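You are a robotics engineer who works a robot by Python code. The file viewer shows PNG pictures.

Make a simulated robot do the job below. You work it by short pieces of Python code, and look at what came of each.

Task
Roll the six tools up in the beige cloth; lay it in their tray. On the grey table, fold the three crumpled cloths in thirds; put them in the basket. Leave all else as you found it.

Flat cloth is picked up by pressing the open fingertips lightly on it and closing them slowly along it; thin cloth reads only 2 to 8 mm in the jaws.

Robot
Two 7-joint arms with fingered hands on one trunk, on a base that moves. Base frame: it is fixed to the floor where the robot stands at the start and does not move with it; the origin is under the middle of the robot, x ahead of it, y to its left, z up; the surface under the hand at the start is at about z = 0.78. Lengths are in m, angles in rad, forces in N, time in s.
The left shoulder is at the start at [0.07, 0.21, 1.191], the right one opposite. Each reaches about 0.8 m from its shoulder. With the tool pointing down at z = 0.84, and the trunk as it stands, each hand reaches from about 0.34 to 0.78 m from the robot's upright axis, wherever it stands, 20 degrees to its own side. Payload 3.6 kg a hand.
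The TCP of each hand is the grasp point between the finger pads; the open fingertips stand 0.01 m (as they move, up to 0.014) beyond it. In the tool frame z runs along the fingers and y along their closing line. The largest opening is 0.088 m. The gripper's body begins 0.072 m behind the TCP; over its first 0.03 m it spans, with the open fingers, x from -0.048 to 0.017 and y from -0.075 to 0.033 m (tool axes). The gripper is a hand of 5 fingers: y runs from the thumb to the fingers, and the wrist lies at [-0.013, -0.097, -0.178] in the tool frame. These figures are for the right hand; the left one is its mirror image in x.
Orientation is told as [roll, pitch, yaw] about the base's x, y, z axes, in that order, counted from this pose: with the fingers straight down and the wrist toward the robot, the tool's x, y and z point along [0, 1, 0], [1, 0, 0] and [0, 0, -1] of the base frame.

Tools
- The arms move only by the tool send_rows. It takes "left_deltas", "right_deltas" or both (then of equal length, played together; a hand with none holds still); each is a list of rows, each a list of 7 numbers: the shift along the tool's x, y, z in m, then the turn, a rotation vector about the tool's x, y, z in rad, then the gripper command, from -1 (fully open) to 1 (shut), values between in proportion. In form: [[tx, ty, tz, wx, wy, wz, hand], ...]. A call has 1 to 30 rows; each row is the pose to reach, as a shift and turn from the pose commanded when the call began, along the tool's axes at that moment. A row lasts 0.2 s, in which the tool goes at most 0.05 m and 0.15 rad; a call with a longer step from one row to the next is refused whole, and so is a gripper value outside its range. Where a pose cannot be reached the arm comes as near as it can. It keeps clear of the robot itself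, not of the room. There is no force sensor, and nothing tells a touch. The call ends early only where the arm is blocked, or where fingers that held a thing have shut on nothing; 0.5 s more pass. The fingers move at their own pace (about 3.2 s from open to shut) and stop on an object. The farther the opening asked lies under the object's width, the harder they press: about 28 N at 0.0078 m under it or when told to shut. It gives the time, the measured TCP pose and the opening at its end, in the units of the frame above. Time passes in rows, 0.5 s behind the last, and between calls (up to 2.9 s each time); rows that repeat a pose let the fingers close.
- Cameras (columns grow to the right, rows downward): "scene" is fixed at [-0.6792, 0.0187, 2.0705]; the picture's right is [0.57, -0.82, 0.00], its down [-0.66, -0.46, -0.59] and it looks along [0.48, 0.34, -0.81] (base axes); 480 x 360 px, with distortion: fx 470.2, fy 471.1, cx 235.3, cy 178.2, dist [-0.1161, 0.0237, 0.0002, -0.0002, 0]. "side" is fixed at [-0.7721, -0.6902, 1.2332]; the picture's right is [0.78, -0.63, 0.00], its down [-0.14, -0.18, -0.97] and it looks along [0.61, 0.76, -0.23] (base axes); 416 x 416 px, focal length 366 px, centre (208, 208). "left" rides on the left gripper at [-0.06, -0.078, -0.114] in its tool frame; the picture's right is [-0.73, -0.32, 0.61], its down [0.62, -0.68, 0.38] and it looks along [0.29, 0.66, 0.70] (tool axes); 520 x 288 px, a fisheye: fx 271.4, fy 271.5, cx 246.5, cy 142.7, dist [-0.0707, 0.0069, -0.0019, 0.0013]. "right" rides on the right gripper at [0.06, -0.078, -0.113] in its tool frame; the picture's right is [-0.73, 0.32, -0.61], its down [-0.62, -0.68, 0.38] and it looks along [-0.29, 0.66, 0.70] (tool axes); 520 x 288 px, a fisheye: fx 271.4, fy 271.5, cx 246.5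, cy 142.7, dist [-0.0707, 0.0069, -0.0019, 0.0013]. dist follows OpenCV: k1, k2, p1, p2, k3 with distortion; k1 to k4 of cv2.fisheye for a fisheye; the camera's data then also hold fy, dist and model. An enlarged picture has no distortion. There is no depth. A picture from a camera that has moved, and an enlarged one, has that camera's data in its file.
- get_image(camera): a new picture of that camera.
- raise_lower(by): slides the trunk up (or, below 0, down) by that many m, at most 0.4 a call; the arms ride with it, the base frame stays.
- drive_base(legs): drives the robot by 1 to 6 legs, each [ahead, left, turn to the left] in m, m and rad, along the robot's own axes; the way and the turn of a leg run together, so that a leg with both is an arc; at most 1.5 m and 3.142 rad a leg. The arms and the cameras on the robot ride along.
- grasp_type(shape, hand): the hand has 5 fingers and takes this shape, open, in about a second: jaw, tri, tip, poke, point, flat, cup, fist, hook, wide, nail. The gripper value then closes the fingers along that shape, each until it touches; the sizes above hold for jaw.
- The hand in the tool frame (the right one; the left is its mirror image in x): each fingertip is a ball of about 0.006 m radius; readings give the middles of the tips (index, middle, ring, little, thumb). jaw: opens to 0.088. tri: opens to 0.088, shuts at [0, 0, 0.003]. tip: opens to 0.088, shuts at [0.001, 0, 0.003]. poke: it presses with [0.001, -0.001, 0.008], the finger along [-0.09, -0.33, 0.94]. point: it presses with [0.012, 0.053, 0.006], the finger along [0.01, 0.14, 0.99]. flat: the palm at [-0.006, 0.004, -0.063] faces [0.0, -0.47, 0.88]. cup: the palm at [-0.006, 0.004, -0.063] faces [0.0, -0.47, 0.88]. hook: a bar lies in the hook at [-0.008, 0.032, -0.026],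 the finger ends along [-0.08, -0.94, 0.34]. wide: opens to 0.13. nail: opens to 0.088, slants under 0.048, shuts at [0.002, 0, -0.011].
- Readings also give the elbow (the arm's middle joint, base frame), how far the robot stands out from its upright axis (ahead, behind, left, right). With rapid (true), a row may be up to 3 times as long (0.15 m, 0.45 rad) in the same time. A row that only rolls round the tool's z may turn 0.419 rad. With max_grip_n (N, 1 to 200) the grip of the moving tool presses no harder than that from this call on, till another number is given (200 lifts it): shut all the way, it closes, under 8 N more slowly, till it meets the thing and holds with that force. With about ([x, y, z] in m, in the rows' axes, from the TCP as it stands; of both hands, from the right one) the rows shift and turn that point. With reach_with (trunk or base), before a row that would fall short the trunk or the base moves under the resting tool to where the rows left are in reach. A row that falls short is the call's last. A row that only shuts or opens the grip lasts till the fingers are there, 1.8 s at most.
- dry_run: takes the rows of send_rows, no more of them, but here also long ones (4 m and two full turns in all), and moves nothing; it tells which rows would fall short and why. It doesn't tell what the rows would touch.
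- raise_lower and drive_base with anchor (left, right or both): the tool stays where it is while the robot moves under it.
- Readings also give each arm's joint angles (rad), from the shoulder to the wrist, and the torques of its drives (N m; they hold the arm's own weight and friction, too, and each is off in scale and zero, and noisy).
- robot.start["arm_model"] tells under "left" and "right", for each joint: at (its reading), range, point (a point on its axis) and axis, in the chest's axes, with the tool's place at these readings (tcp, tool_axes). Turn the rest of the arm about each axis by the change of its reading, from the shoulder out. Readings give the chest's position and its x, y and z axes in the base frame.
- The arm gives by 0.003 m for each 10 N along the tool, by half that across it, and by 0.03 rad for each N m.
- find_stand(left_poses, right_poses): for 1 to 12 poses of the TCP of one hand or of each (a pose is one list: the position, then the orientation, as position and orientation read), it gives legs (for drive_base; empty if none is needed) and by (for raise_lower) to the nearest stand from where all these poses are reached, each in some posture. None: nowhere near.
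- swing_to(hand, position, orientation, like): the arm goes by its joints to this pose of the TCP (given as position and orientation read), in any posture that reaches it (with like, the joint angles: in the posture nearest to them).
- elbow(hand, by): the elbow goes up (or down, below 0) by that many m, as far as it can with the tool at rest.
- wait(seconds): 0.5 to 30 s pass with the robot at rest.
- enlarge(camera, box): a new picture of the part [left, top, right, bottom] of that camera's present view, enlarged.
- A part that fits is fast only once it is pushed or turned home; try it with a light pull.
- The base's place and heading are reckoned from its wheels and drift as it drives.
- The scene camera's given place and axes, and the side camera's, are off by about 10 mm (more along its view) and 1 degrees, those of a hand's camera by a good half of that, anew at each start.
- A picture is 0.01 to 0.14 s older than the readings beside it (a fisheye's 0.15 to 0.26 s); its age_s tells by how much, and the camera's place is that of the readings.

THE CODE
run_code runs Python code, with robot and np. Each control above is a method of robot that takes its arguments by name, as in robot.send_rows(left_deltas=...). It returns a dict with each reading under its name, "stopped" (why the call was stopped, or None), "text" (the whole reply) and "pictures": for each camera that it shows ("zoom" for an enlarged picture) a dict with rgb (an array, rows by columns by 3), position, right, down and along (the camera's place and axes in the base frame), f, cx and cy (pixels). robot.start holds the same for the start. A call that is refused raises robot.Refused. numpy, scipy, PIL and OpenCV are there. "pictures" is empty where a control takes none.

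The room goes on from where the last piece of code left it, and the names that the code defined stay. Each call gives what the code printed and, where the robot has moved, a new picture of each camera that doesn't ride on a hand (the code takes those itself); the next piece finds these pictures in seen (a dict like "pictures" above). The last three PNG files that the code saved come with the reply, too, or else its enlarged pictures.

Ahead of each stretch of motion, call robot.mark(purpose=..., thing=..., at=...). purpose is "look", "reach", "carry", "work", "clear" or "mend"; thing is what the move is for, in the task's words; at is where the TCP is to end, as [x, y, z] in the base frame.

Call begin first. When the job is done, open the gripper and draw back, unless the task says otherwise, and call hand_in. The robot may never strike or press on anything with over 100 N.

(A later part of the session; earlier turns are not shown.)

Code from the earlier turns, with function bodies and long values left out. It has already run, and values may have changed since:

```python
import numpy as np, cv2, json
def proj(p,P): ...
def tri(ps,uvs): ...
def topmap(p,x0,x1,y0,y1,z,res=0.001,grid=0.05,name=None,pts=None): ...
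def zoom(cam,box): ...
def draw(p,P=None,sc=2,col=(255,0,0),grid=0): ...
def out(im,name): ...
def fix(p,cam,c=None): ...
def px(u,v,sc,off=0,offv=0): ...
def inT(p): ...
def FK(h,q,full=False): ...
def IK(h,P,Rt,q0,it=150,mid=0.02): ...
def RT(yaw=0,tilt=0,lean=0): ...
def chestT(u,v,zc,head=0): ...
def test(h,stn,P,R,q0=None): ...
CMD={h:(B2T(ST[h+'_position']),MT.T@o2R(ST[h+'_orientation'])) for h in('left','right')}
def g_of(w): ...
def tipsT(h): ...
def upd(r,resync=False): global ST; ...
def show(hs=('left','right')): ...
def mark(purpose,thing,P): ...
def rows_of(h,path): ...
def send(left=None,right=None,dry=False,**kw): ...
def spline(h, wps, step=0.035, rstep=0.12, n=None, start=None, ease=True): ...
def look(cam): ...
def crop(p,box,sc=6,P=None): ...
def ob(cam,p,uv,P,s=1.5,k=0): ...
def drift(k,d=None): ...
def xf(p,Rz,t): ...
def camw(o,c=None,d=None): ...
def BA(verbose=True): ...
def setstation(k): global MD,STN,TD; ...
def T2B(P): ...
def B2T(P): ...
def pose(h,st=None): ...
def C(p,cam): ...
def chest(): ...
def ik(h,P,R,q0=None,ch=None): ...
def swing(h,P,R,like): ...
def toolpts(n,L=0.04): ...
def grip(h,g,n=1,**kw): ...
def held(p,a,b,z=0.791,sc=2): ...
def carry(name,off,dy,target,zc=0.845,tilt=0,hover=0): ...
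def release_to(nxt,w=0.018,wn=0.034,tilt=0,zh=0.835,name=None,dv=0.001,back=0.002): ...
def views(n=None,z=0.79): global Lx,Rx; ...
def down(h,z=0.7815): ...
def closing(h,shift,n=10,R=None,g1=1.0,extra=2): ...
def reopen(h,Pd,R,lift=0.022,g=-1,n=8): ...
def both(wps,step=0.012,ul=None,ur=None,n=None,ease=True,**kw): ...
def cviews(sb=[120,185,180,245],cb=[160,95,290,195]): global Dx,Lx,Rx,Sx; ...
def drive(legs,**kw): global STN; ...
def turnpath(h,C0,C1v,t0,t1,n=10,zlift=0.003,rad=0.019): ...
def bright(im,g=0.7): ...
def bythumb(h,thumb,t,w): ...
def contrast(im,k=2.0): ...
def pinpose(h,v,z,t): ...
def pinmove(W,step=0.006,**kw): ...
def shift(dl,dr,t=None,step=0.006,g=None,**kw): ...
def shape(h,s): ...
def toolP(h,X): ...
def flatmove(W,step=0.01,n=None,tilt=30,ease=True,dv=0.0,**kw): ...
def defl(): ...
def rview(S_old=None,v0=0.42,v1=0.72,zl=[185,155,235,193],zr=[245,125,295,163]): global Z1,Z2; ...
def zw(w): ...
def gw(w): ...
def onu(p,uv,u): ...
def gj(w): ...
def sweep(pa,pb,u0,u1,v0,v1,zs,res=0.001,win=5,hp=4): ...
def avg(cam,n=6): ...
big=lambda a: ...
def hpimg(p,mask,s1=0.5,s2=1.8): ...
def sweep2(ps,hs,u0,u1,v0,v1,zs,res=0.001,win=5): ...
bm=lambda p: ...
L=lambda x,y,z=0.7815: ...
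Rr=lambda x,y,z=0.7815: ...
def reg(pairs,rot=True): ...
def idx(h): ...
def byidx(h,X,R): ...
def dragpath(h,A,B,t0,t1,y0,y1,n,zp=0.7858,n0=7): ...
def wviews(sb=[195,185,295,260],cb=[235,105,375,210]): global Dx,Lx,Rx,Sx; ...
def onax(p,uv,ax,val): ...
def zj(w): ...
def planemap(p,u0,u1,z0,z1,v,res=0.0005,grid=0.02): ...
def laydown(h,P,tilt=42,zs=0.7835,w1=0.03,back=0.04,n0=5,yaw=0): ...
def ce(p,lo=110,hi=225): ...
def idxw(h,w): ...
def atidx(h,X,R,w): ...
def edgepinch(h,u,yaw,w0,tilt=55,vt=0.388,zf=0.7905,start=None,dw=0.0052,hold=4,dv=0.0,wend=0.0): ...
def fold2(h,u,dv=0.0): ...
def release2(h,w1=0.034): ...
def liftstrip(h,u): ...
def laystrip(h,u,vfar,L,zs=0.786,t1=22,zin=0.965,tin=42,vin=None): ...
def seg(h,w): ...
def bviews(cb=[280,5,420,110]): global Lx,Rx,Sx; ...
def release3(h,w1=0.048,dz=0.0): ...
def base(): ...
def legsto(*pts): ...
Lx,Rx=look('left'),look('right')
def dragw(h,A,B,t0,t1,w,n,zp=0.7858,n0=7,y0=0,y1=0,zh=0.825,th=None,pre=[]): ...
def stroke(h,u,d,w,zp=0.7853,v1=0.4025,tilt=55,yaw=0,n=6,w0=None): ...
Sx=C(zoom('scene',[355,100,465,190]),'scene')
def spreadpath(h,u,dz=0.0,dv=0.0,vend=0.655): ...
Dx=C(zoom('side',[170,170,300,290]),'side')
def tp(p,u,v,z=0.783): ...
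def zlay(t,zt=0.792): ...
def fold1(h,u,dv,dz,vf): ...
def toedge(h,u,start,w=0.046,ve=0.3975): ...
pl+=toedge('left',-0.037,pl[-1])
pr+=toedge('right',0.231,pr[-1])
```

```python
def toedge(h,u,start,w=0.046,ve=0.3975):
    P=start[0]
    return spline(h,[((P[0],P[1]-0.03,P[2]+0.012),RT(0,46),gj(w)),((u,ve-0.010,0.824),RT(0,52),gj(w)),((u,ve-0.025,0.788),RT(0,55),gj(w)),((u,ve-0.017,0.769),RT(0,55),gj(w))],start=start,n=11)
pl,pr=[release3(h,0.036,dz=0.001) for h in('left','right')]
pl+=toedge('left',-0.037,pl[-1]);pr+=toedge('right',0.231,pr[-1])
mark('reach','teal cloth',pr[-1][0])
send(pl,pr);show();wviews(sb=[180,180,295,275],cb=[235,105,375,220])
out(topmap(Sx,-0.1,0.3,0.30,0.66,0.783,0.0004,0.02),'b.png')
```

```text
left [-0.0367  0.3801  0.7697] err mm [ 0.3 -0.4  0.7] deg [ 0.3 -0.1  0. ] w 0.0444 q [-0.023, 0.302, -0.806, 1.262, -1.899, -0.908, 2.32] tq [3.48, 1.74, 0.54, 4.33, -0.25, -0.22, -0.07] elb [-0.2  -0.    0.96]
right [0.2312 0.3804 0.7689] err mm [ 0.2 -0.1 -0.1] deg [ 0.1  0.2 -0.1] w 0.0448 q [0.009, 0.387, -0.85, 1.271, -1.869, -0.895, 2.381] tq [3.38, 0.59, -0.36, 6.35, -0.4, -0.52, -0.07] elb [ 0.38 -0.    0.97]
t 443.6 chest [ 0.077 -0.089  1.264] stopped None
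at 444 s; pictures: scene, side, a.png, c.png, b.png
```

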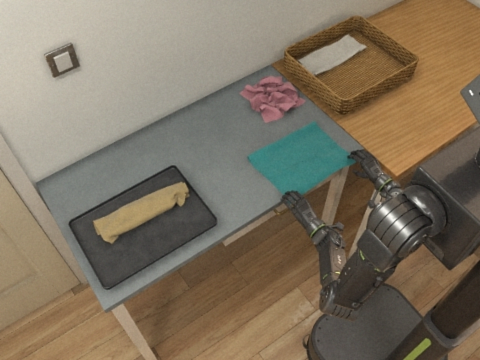

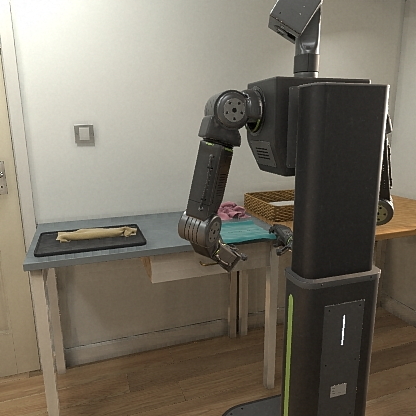

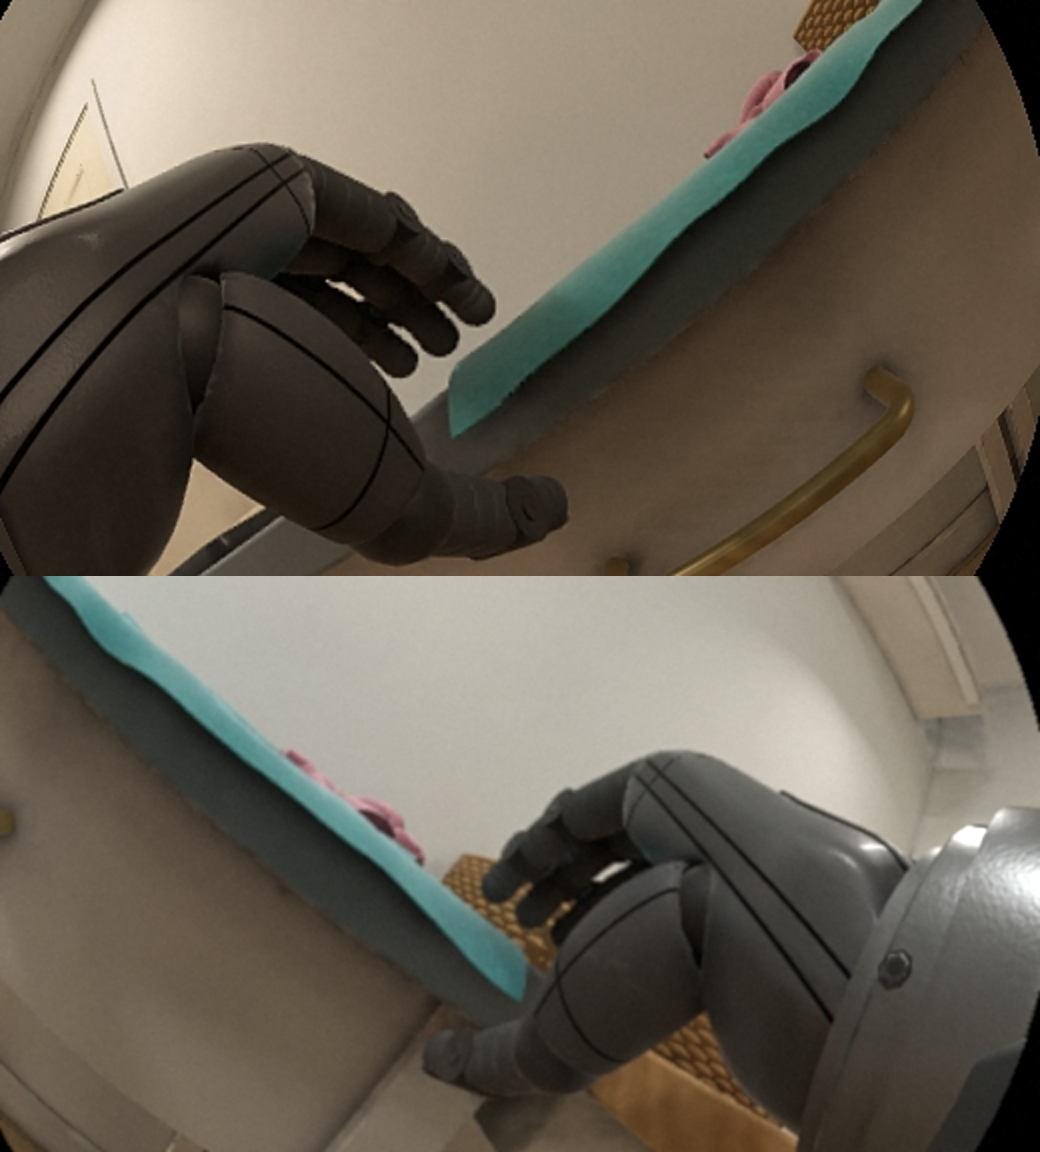

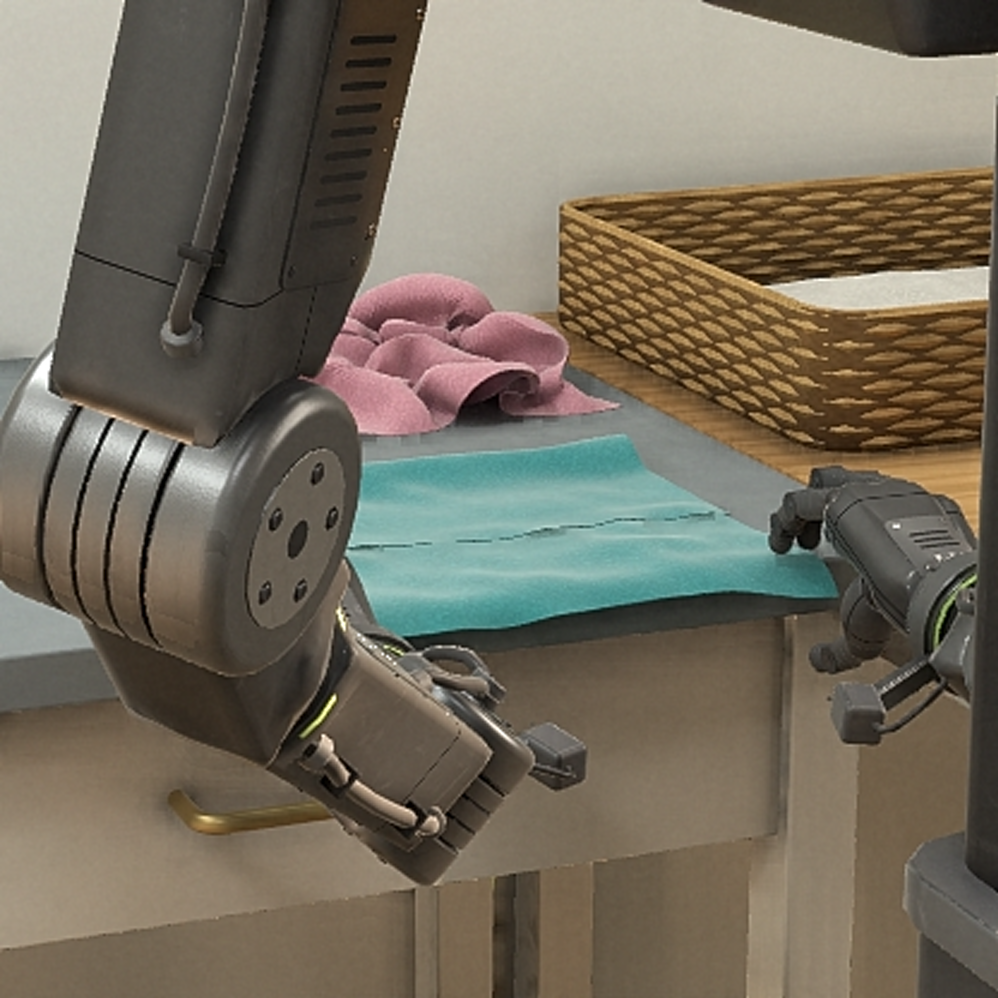

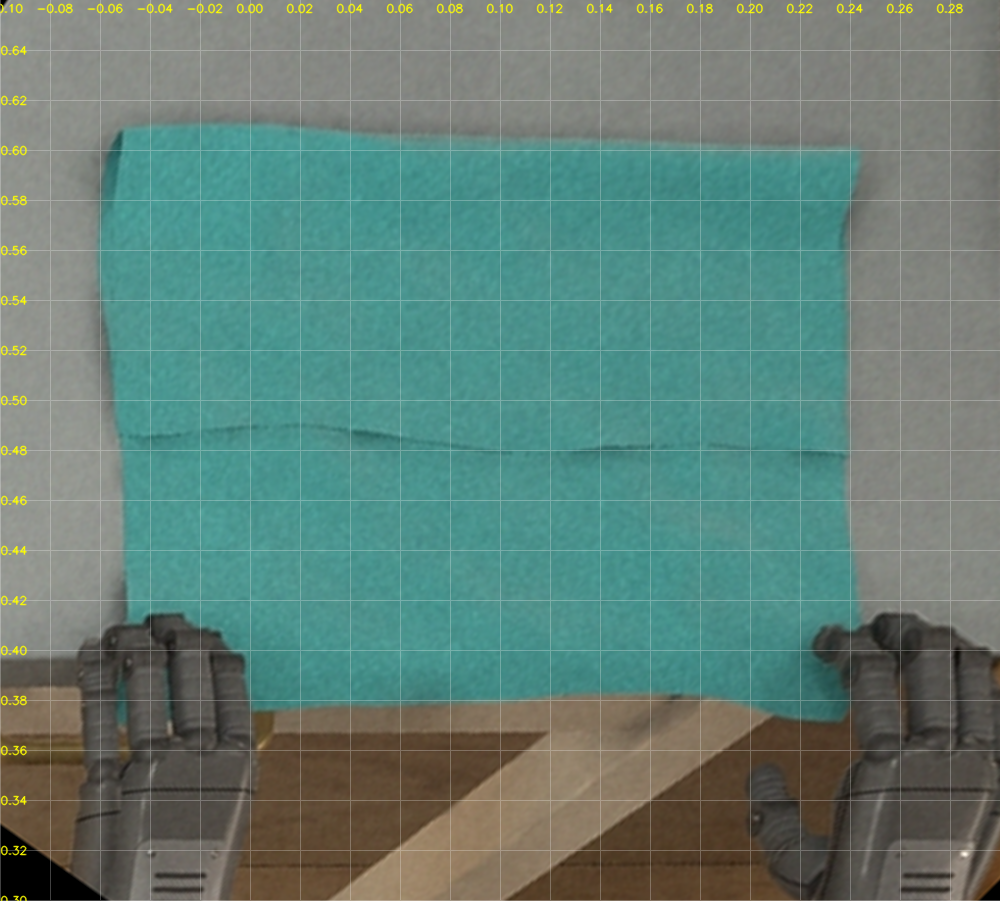

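```python
print(tri([Sx,Dx],[tp(Sx,0.238,0.372),px(837,598,2.4)]),tri([Rx,Dx],[px(521,1002-576,2),px(837,598,2.4)]),tri([Rx,Sx],[px(521,1002-576,2),tp(Sx,0.238,0.372)]))
print(tri([Lx,Sx],[px(451,438,2),tp(Sx,-0.055,0.370)]))
T={h:tipsT(h) for h in('left','right')}
s2=C(zoom('scene',[335,140,383,176]),'scene');d2=C(zoom('side',[260,225,295,260]),'side')
out(np.hstack([draw(s2,T['right'],2),draw(d2,T['right'],720/416)]),'a.png')
```

```text
(array([0.24758795, 0.37938857, 0.76721853]), [0.0011, 0.0011]) (array([0.24794875, 0.38188433, 0.76597643]), [0.0, 0.0]) (array([0.24808904, 0.3799048 , 0.7664507 ]), [0.0011, 0.0011])
(array([-0.04902842,  0.37632486,  0.76779342]), [0.0009, 0.0009])
Traceback (most recent call last):
  File "code185", line 5, in <module>
    out(np.hstack([draw(s2,T['right'],2),draw(d2,T['right'],720/416)]),'a.png')
        ~~~~~~~~~^^^^^^^^^^^^^^^^^^^^^^^^^^^^^^^^^^^^^^^^^^^^^^^^^^^^^
ValueError: all the input array dimensions except for the concatenation axis must match exactly, but along dimension 0, the array at index 0 has size 716 and the array at index 1 has size 720
at 444 s; pictures: 770_zoom.png, 771_zoom.png
```

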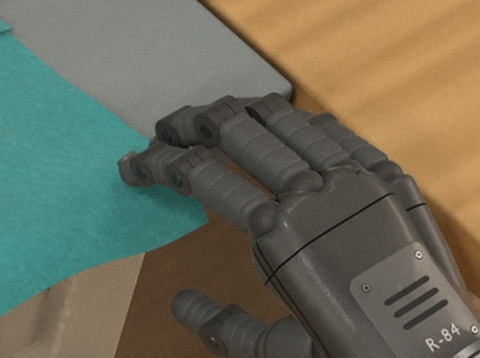

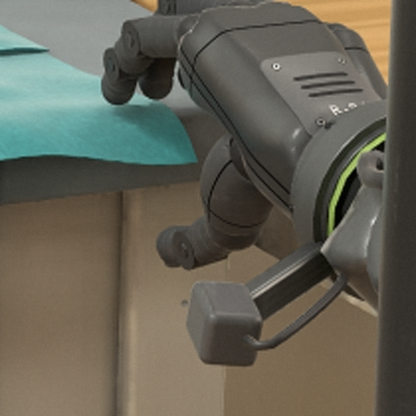

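```python
print(tri([s2,d2],[(187,305),(175,245)]),T['right'][4]);print(tri([s2,d2],[(134,170),(118,88)]),T['right'][0])
```

```text
(array([0.23200446, 0.36569368, 0.74316329]), [0.0003, 0.0003]) [0.23076755 0.36588736 0.74254279]
(array([0.22616052, 0.39897898, 0.79084972]), [0.0005, 0.0005]) [0.22664229 0.40072393 0.79007231]
at 444 s; pictures: none, as the robot has not moved
```

```python
pl=edgepinch('left',-0.034,0,0.046,vt=0.3885,zf=0.7925,dv=0.001,hold=3);pr=edgepinch('right',0.232,0,0.046,vt=0.389,zf=0.7925,hold=3)
mark('reach','teal cloth',pr[-1][0])
send(pl,pr,max_grip_n=12);show()
a=C(zoom('left',[190,140,300,240]),'left');b=C(zoom('right',[190,140,300,240]),'right')
out(np.hstack([draw(a,None,1.8),draw(b,None,1.8)]),'a.png')
Sx=C(zoom('scene',[235,105,375,220]),'scene');out(topmap(Sx,-0.1,0.3,0.33,0.64,0.783,0.0004,0.02),'b.png');print(tipsT('left').round(4),tipsT('right').round(4))
```

```text
left [-0.0329  0.3867  0.786 ] err mm [ 1.1 -0.7  0.3] deg [ 0.2 -0.1  0. ] w 0.0 q [-0.031, 0.311, -0.784, 1.337, -1.857, -0.869, 2.248] tq [3.62, 2.11, 1.04, 3.8, -0.2, -0.53, -0.15] elb [-0.21 -0.    0.96]
right [0.2318 0.3882 0.7861] err mm [-0.2 -0.6  0.4] deg [0.  0.2 0.1] w 0.0 q [0.002, 0.408, -0.822, 1.349, -1.824, -0.852, 2.314] tq [3.45, 1.28, 0.97, 6.08, -0.28, -0.84, -0.16] elb [ 0.39 -0.01  0.97]
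t 446.8 chest [ 0.077 -0.089  1.264] stopped None
[[-0.0304  0.3905  0.7856]
 [-0.0421  0.3898  0.7837]
 [-0.0556  0.3856  0.7841]
 [-0.0698  0.3778  0.7922]
 [-0.0352  0.3853  0.7773]] [[0.2235 0.3932 0.7861]
 [0.2415 0.3926 0.7856]
 [0.2549 0.3877 0.784 ]
 [0.2665 0.3799 0.7919]
 [0.233  0.3887 0.7806]]
at 447 s; pictures: scene, side, a.png, b.png
```

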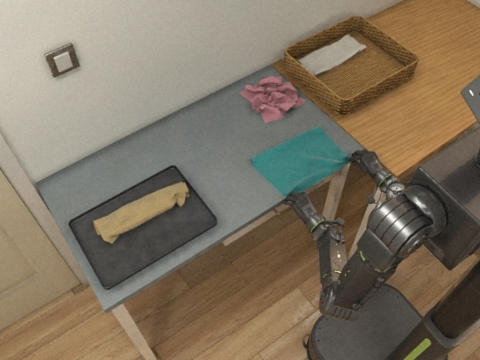

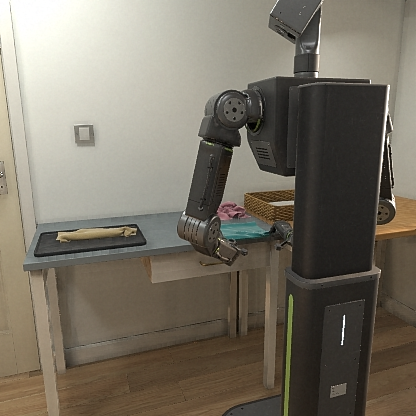

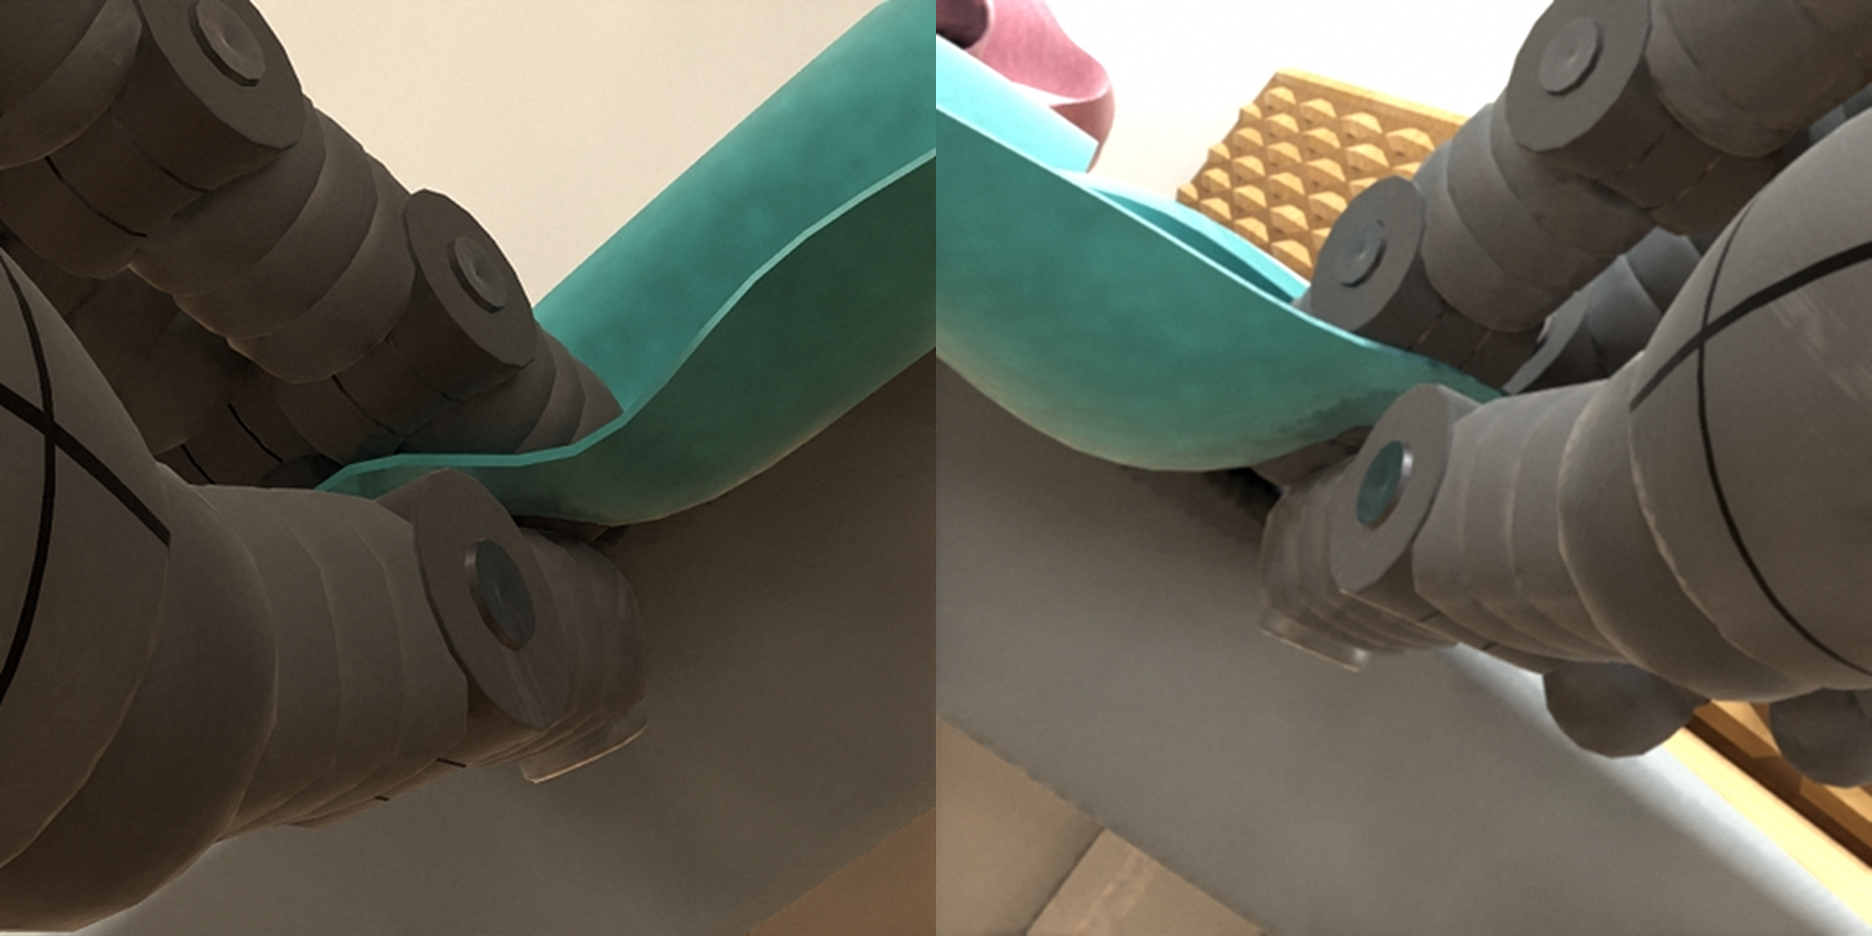

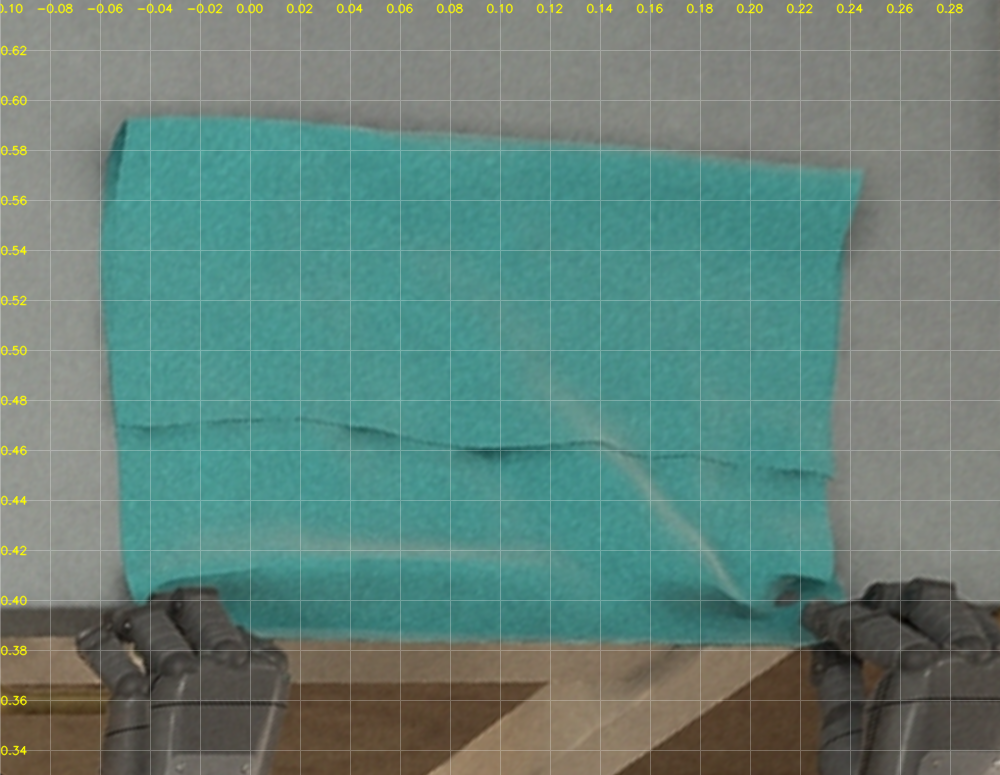

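```python
pl=spline('left',[((-0.034,0.373,0.800),RT(0,52),1),((-0.034,0.340,0.815),RT(0,45),1)],n=7)
pr=spline('right',[((0.232,0.373,0.800),RT(0,52),1),((0.231,0.340,0.815),RT(0,45),1)],n=7)
mark('work','teal cloth',(0.231,0.512,0.803))
send(pl,pr);show();wviews(sb=[180,180,295,275],cb=[235,105,375,220])
out(topmap(Sx,-0.1,0.3,0.30,0.62,0.783,0.0004,0.02),'b.png')
```

```text
left [-0.0329  0.3395  0.8152] err mm [ 1.1 -0.5  0.2] deg [ 0.2 -0.1 -0.1] w 0.0 q [-0.251, 0.356, -0.656, 1.73, -1.545, -0.709, 1.812] tq [1.57, 2.83, 1.04, 4.86, -0.29, -0.28, -0.18] elb [-0.22 -0.07  0.97]
right [0.2307 0.3396 0.8146] err mm [-0.3 -0.4 -0.4] deg [0.1 0.1 0.1] w 0.0 q [-0.211, 0.485, -0.693, 1.744, -1.487, -0.71, 1.88] tq [1.58, 2.21, 0.26, 6.67, -0.55, -0.66, -0.03] elb [ 0.41 -0.06  0.99]
t 448.9 chest [ 0.077 -0.089  1.264] stopped None
at 449 s; pictures: scene, side, a.png, c.png, b.png
```

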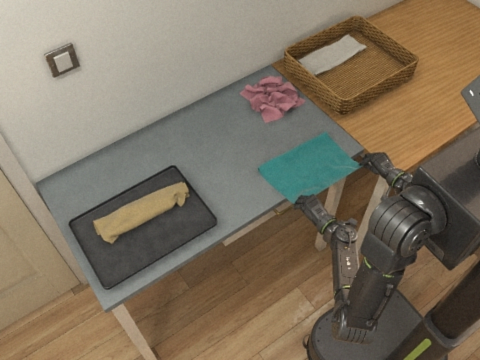

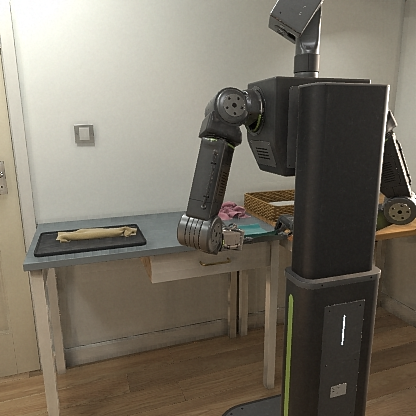

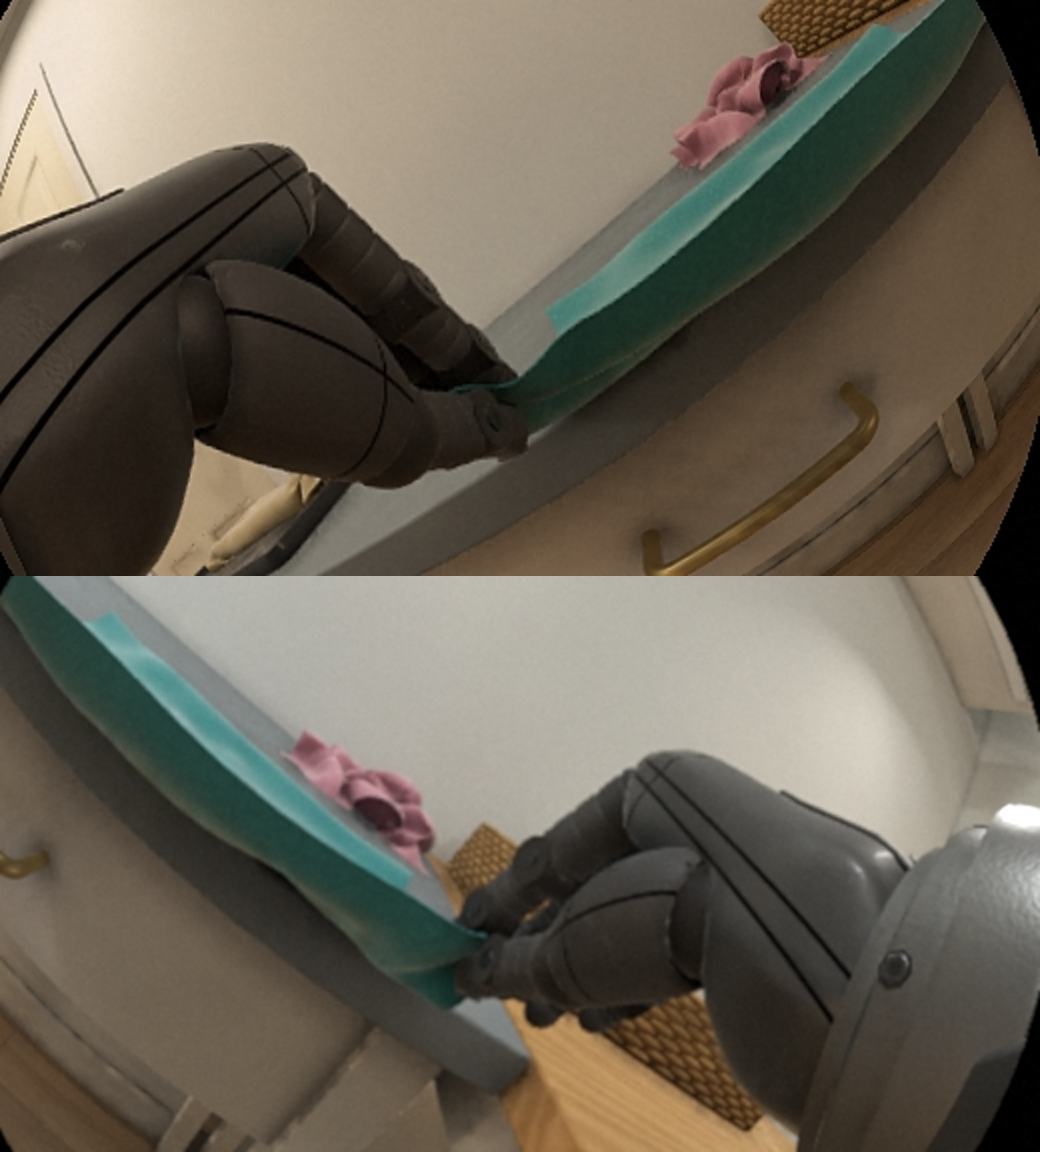

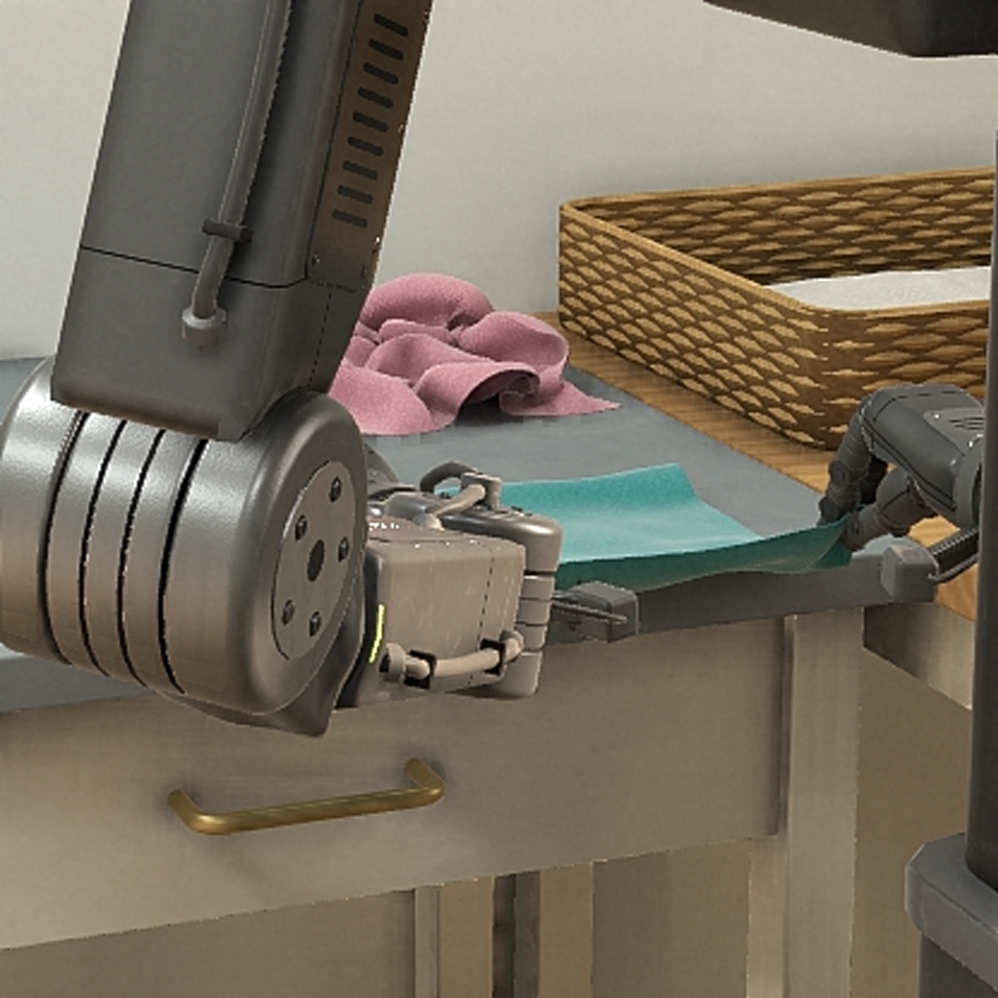

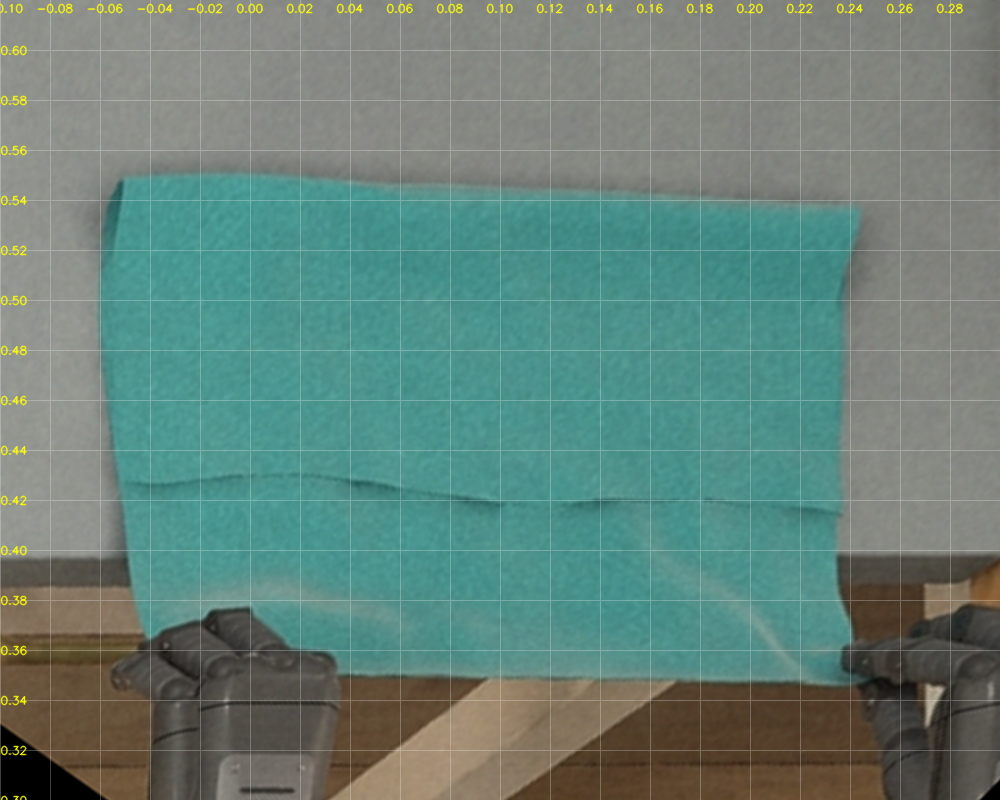

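```python
def fold2(h,u,vf,r,vl):
    k=r/0.086
    return spline(h,[((u,vf-0.056*k,0.782+0.065*k),RT(0,30),1),((u,vf,0.782+0.084*k),RT(0,8),1),((u,vf+0.054*(vl-vf)/0.096,0.782+0.068*k),RT(0,-10),1),((u,vl-0.011,0.820),RT(0,-18),1),((u,vl,0.803),RT(0,-20),1)],n=16)
pl=fold2('left',-0.035,0.427,0.088,0.517);pr=fold2('right',0.229,0.415,0.080,0.502)
print(send(pl,pr,dry=True)[:60])
mark('work','teal cloth',pr[-1][0])
send(pl,pr);show();wviews(sb=[180,180,295,275],cb=[235,105,375,220])
out(topmap(Sx,-0.1,0.3,0.34,0.62,0.783,0.0004,0.02),'b.png')
```

```text
every row is in reach
left fingertips at the last pose, as n
left [-0.0334  0.5173  0.8029] err mm [ 1.6  0.3 -0.1] deg [-0.1  0.1  0. ] w 0.0 q [0.799, 0.148, -0.759, 0.838, 0.473, -1.175, 0.478] tq [11.15, 1.87, 1.26, 3.5, -0.41, 0.13, -0.21] elb [-0.15  0.22  1.07]
right [0.2291 0.5018 0.8026] err mm [ 0.1 -0.2 -0.4] deg [ 0.1  0.2 -0. ] w 0.0 q [0.742, 0.211, -0.724, 0.948, 0.48, -1.201, 0.426] tq [10.85, 0.68, 0.69, 5.5, -0.55, -0.01, -0.07] elb [0.34 0.2  1.06]
t 452.6 chest [ 0.077 -0.086  1.265] stopped None
at 453 s; pictures: scene, side, a.png, c.png, b.png
```

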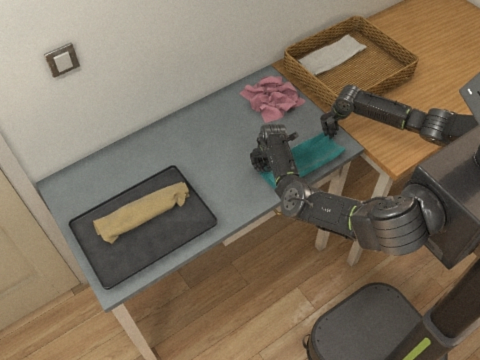

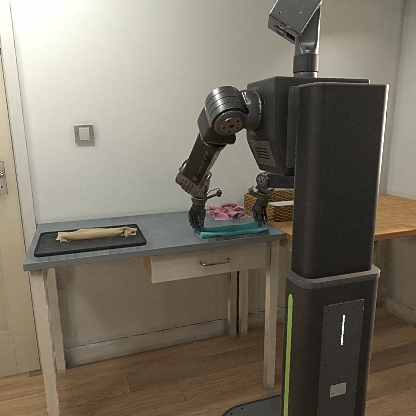

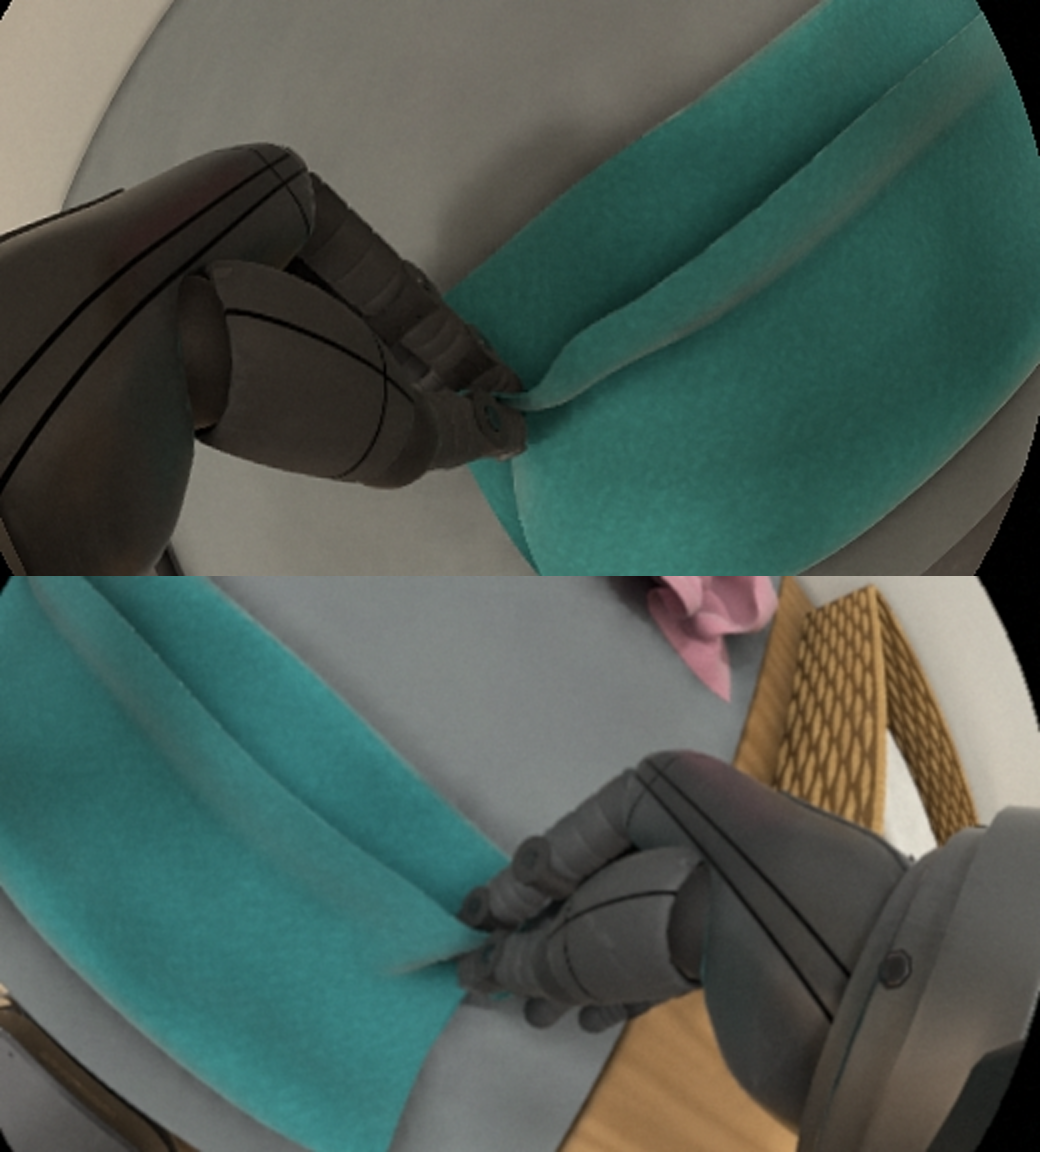

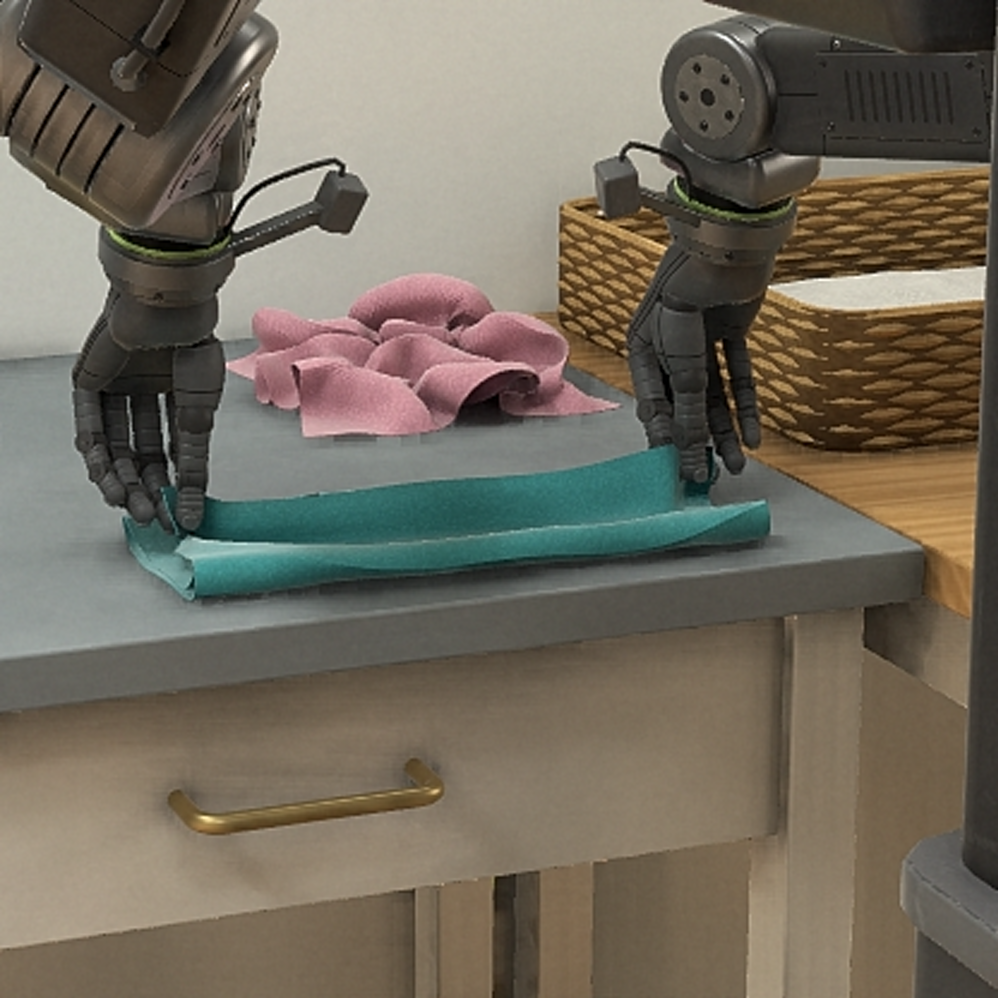

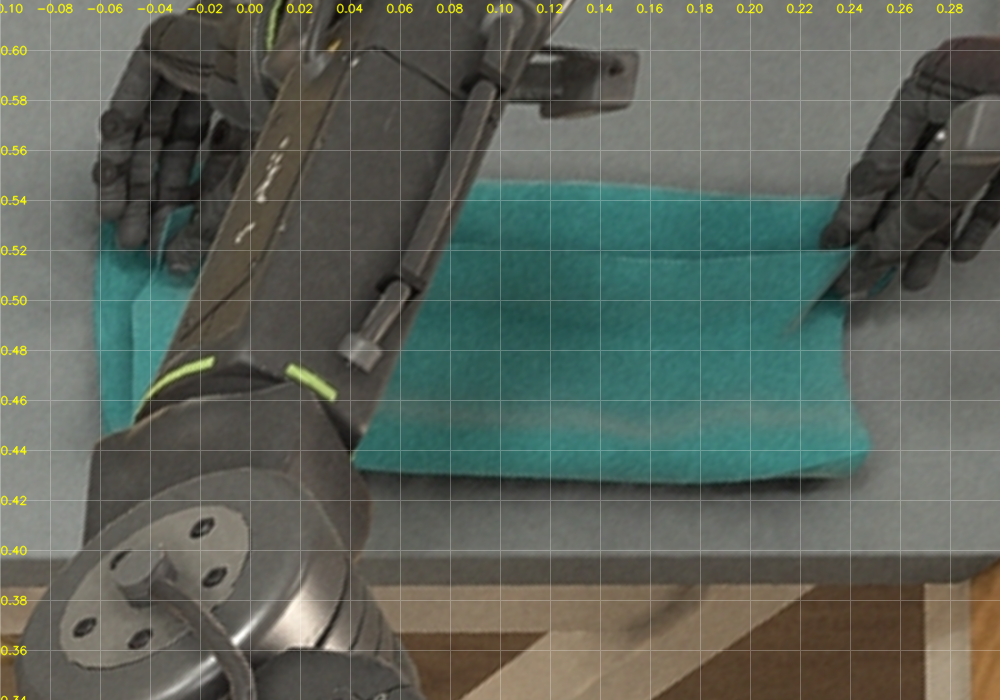

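```python
pl,pr=[release2(h) for h in('left','right')]
pl+=spline('left',[(pl[-1][0]+[0,0.008,0.018],RT(0,-16),gj(0.046)),((-0.034,0.505,0.856),RT(0,0),gj(0.068))],start=pl[-1],n=7)
pr+=spline('right',[(pr[-1][0]+[0,0.008,0.018],RT(0,-16),gj(0.046)),((0.224,0.497,0.856),RT(0,0),gj(0.068))],start=pr[-1],n=7)
mark('clear','teal cloth',pr[-1][0])
send(pl,pr);show();wviews(sb=[180,180,295,275],cb=[235,105,375,220])
out(topmap(Sx,-0.1,0.3,0.34,0.62,0.783,0.0004,0.02),'b.png')
```

```text
left [-0.0333  0.5045  0.8564] err mm [ 0.7 -0.5  0.4] deg [ 0.  -0.1  0. ] w 0.0681 q [0.583, 0.351, -0.764, 1.449, 0.211, -1.169, 0.74] tq [8.93, 2.31, 2.18, 4.43, -0.15, 0.39, -0.13] elb [-0.21  0.16  1.03]
right [0.2243 0.4971 0.8563] err mm [0.3 0.1 0.3] deg [ 0.   0.2 -0.1] w 0.0673 q [0.562, 0.386, -0.737, 1.471, 0.253, -1.143, 0.672] tq [8.73, 0.82, 1.73, 6.75, -0.25, 0.27, -0.07] elb [0.39 0.15 1.03]
t 455.6 chest [ 0.077 -0.087  1.264] stopped None
at 456 s; pictures: scene, side, a.png, c.png, b.png
```

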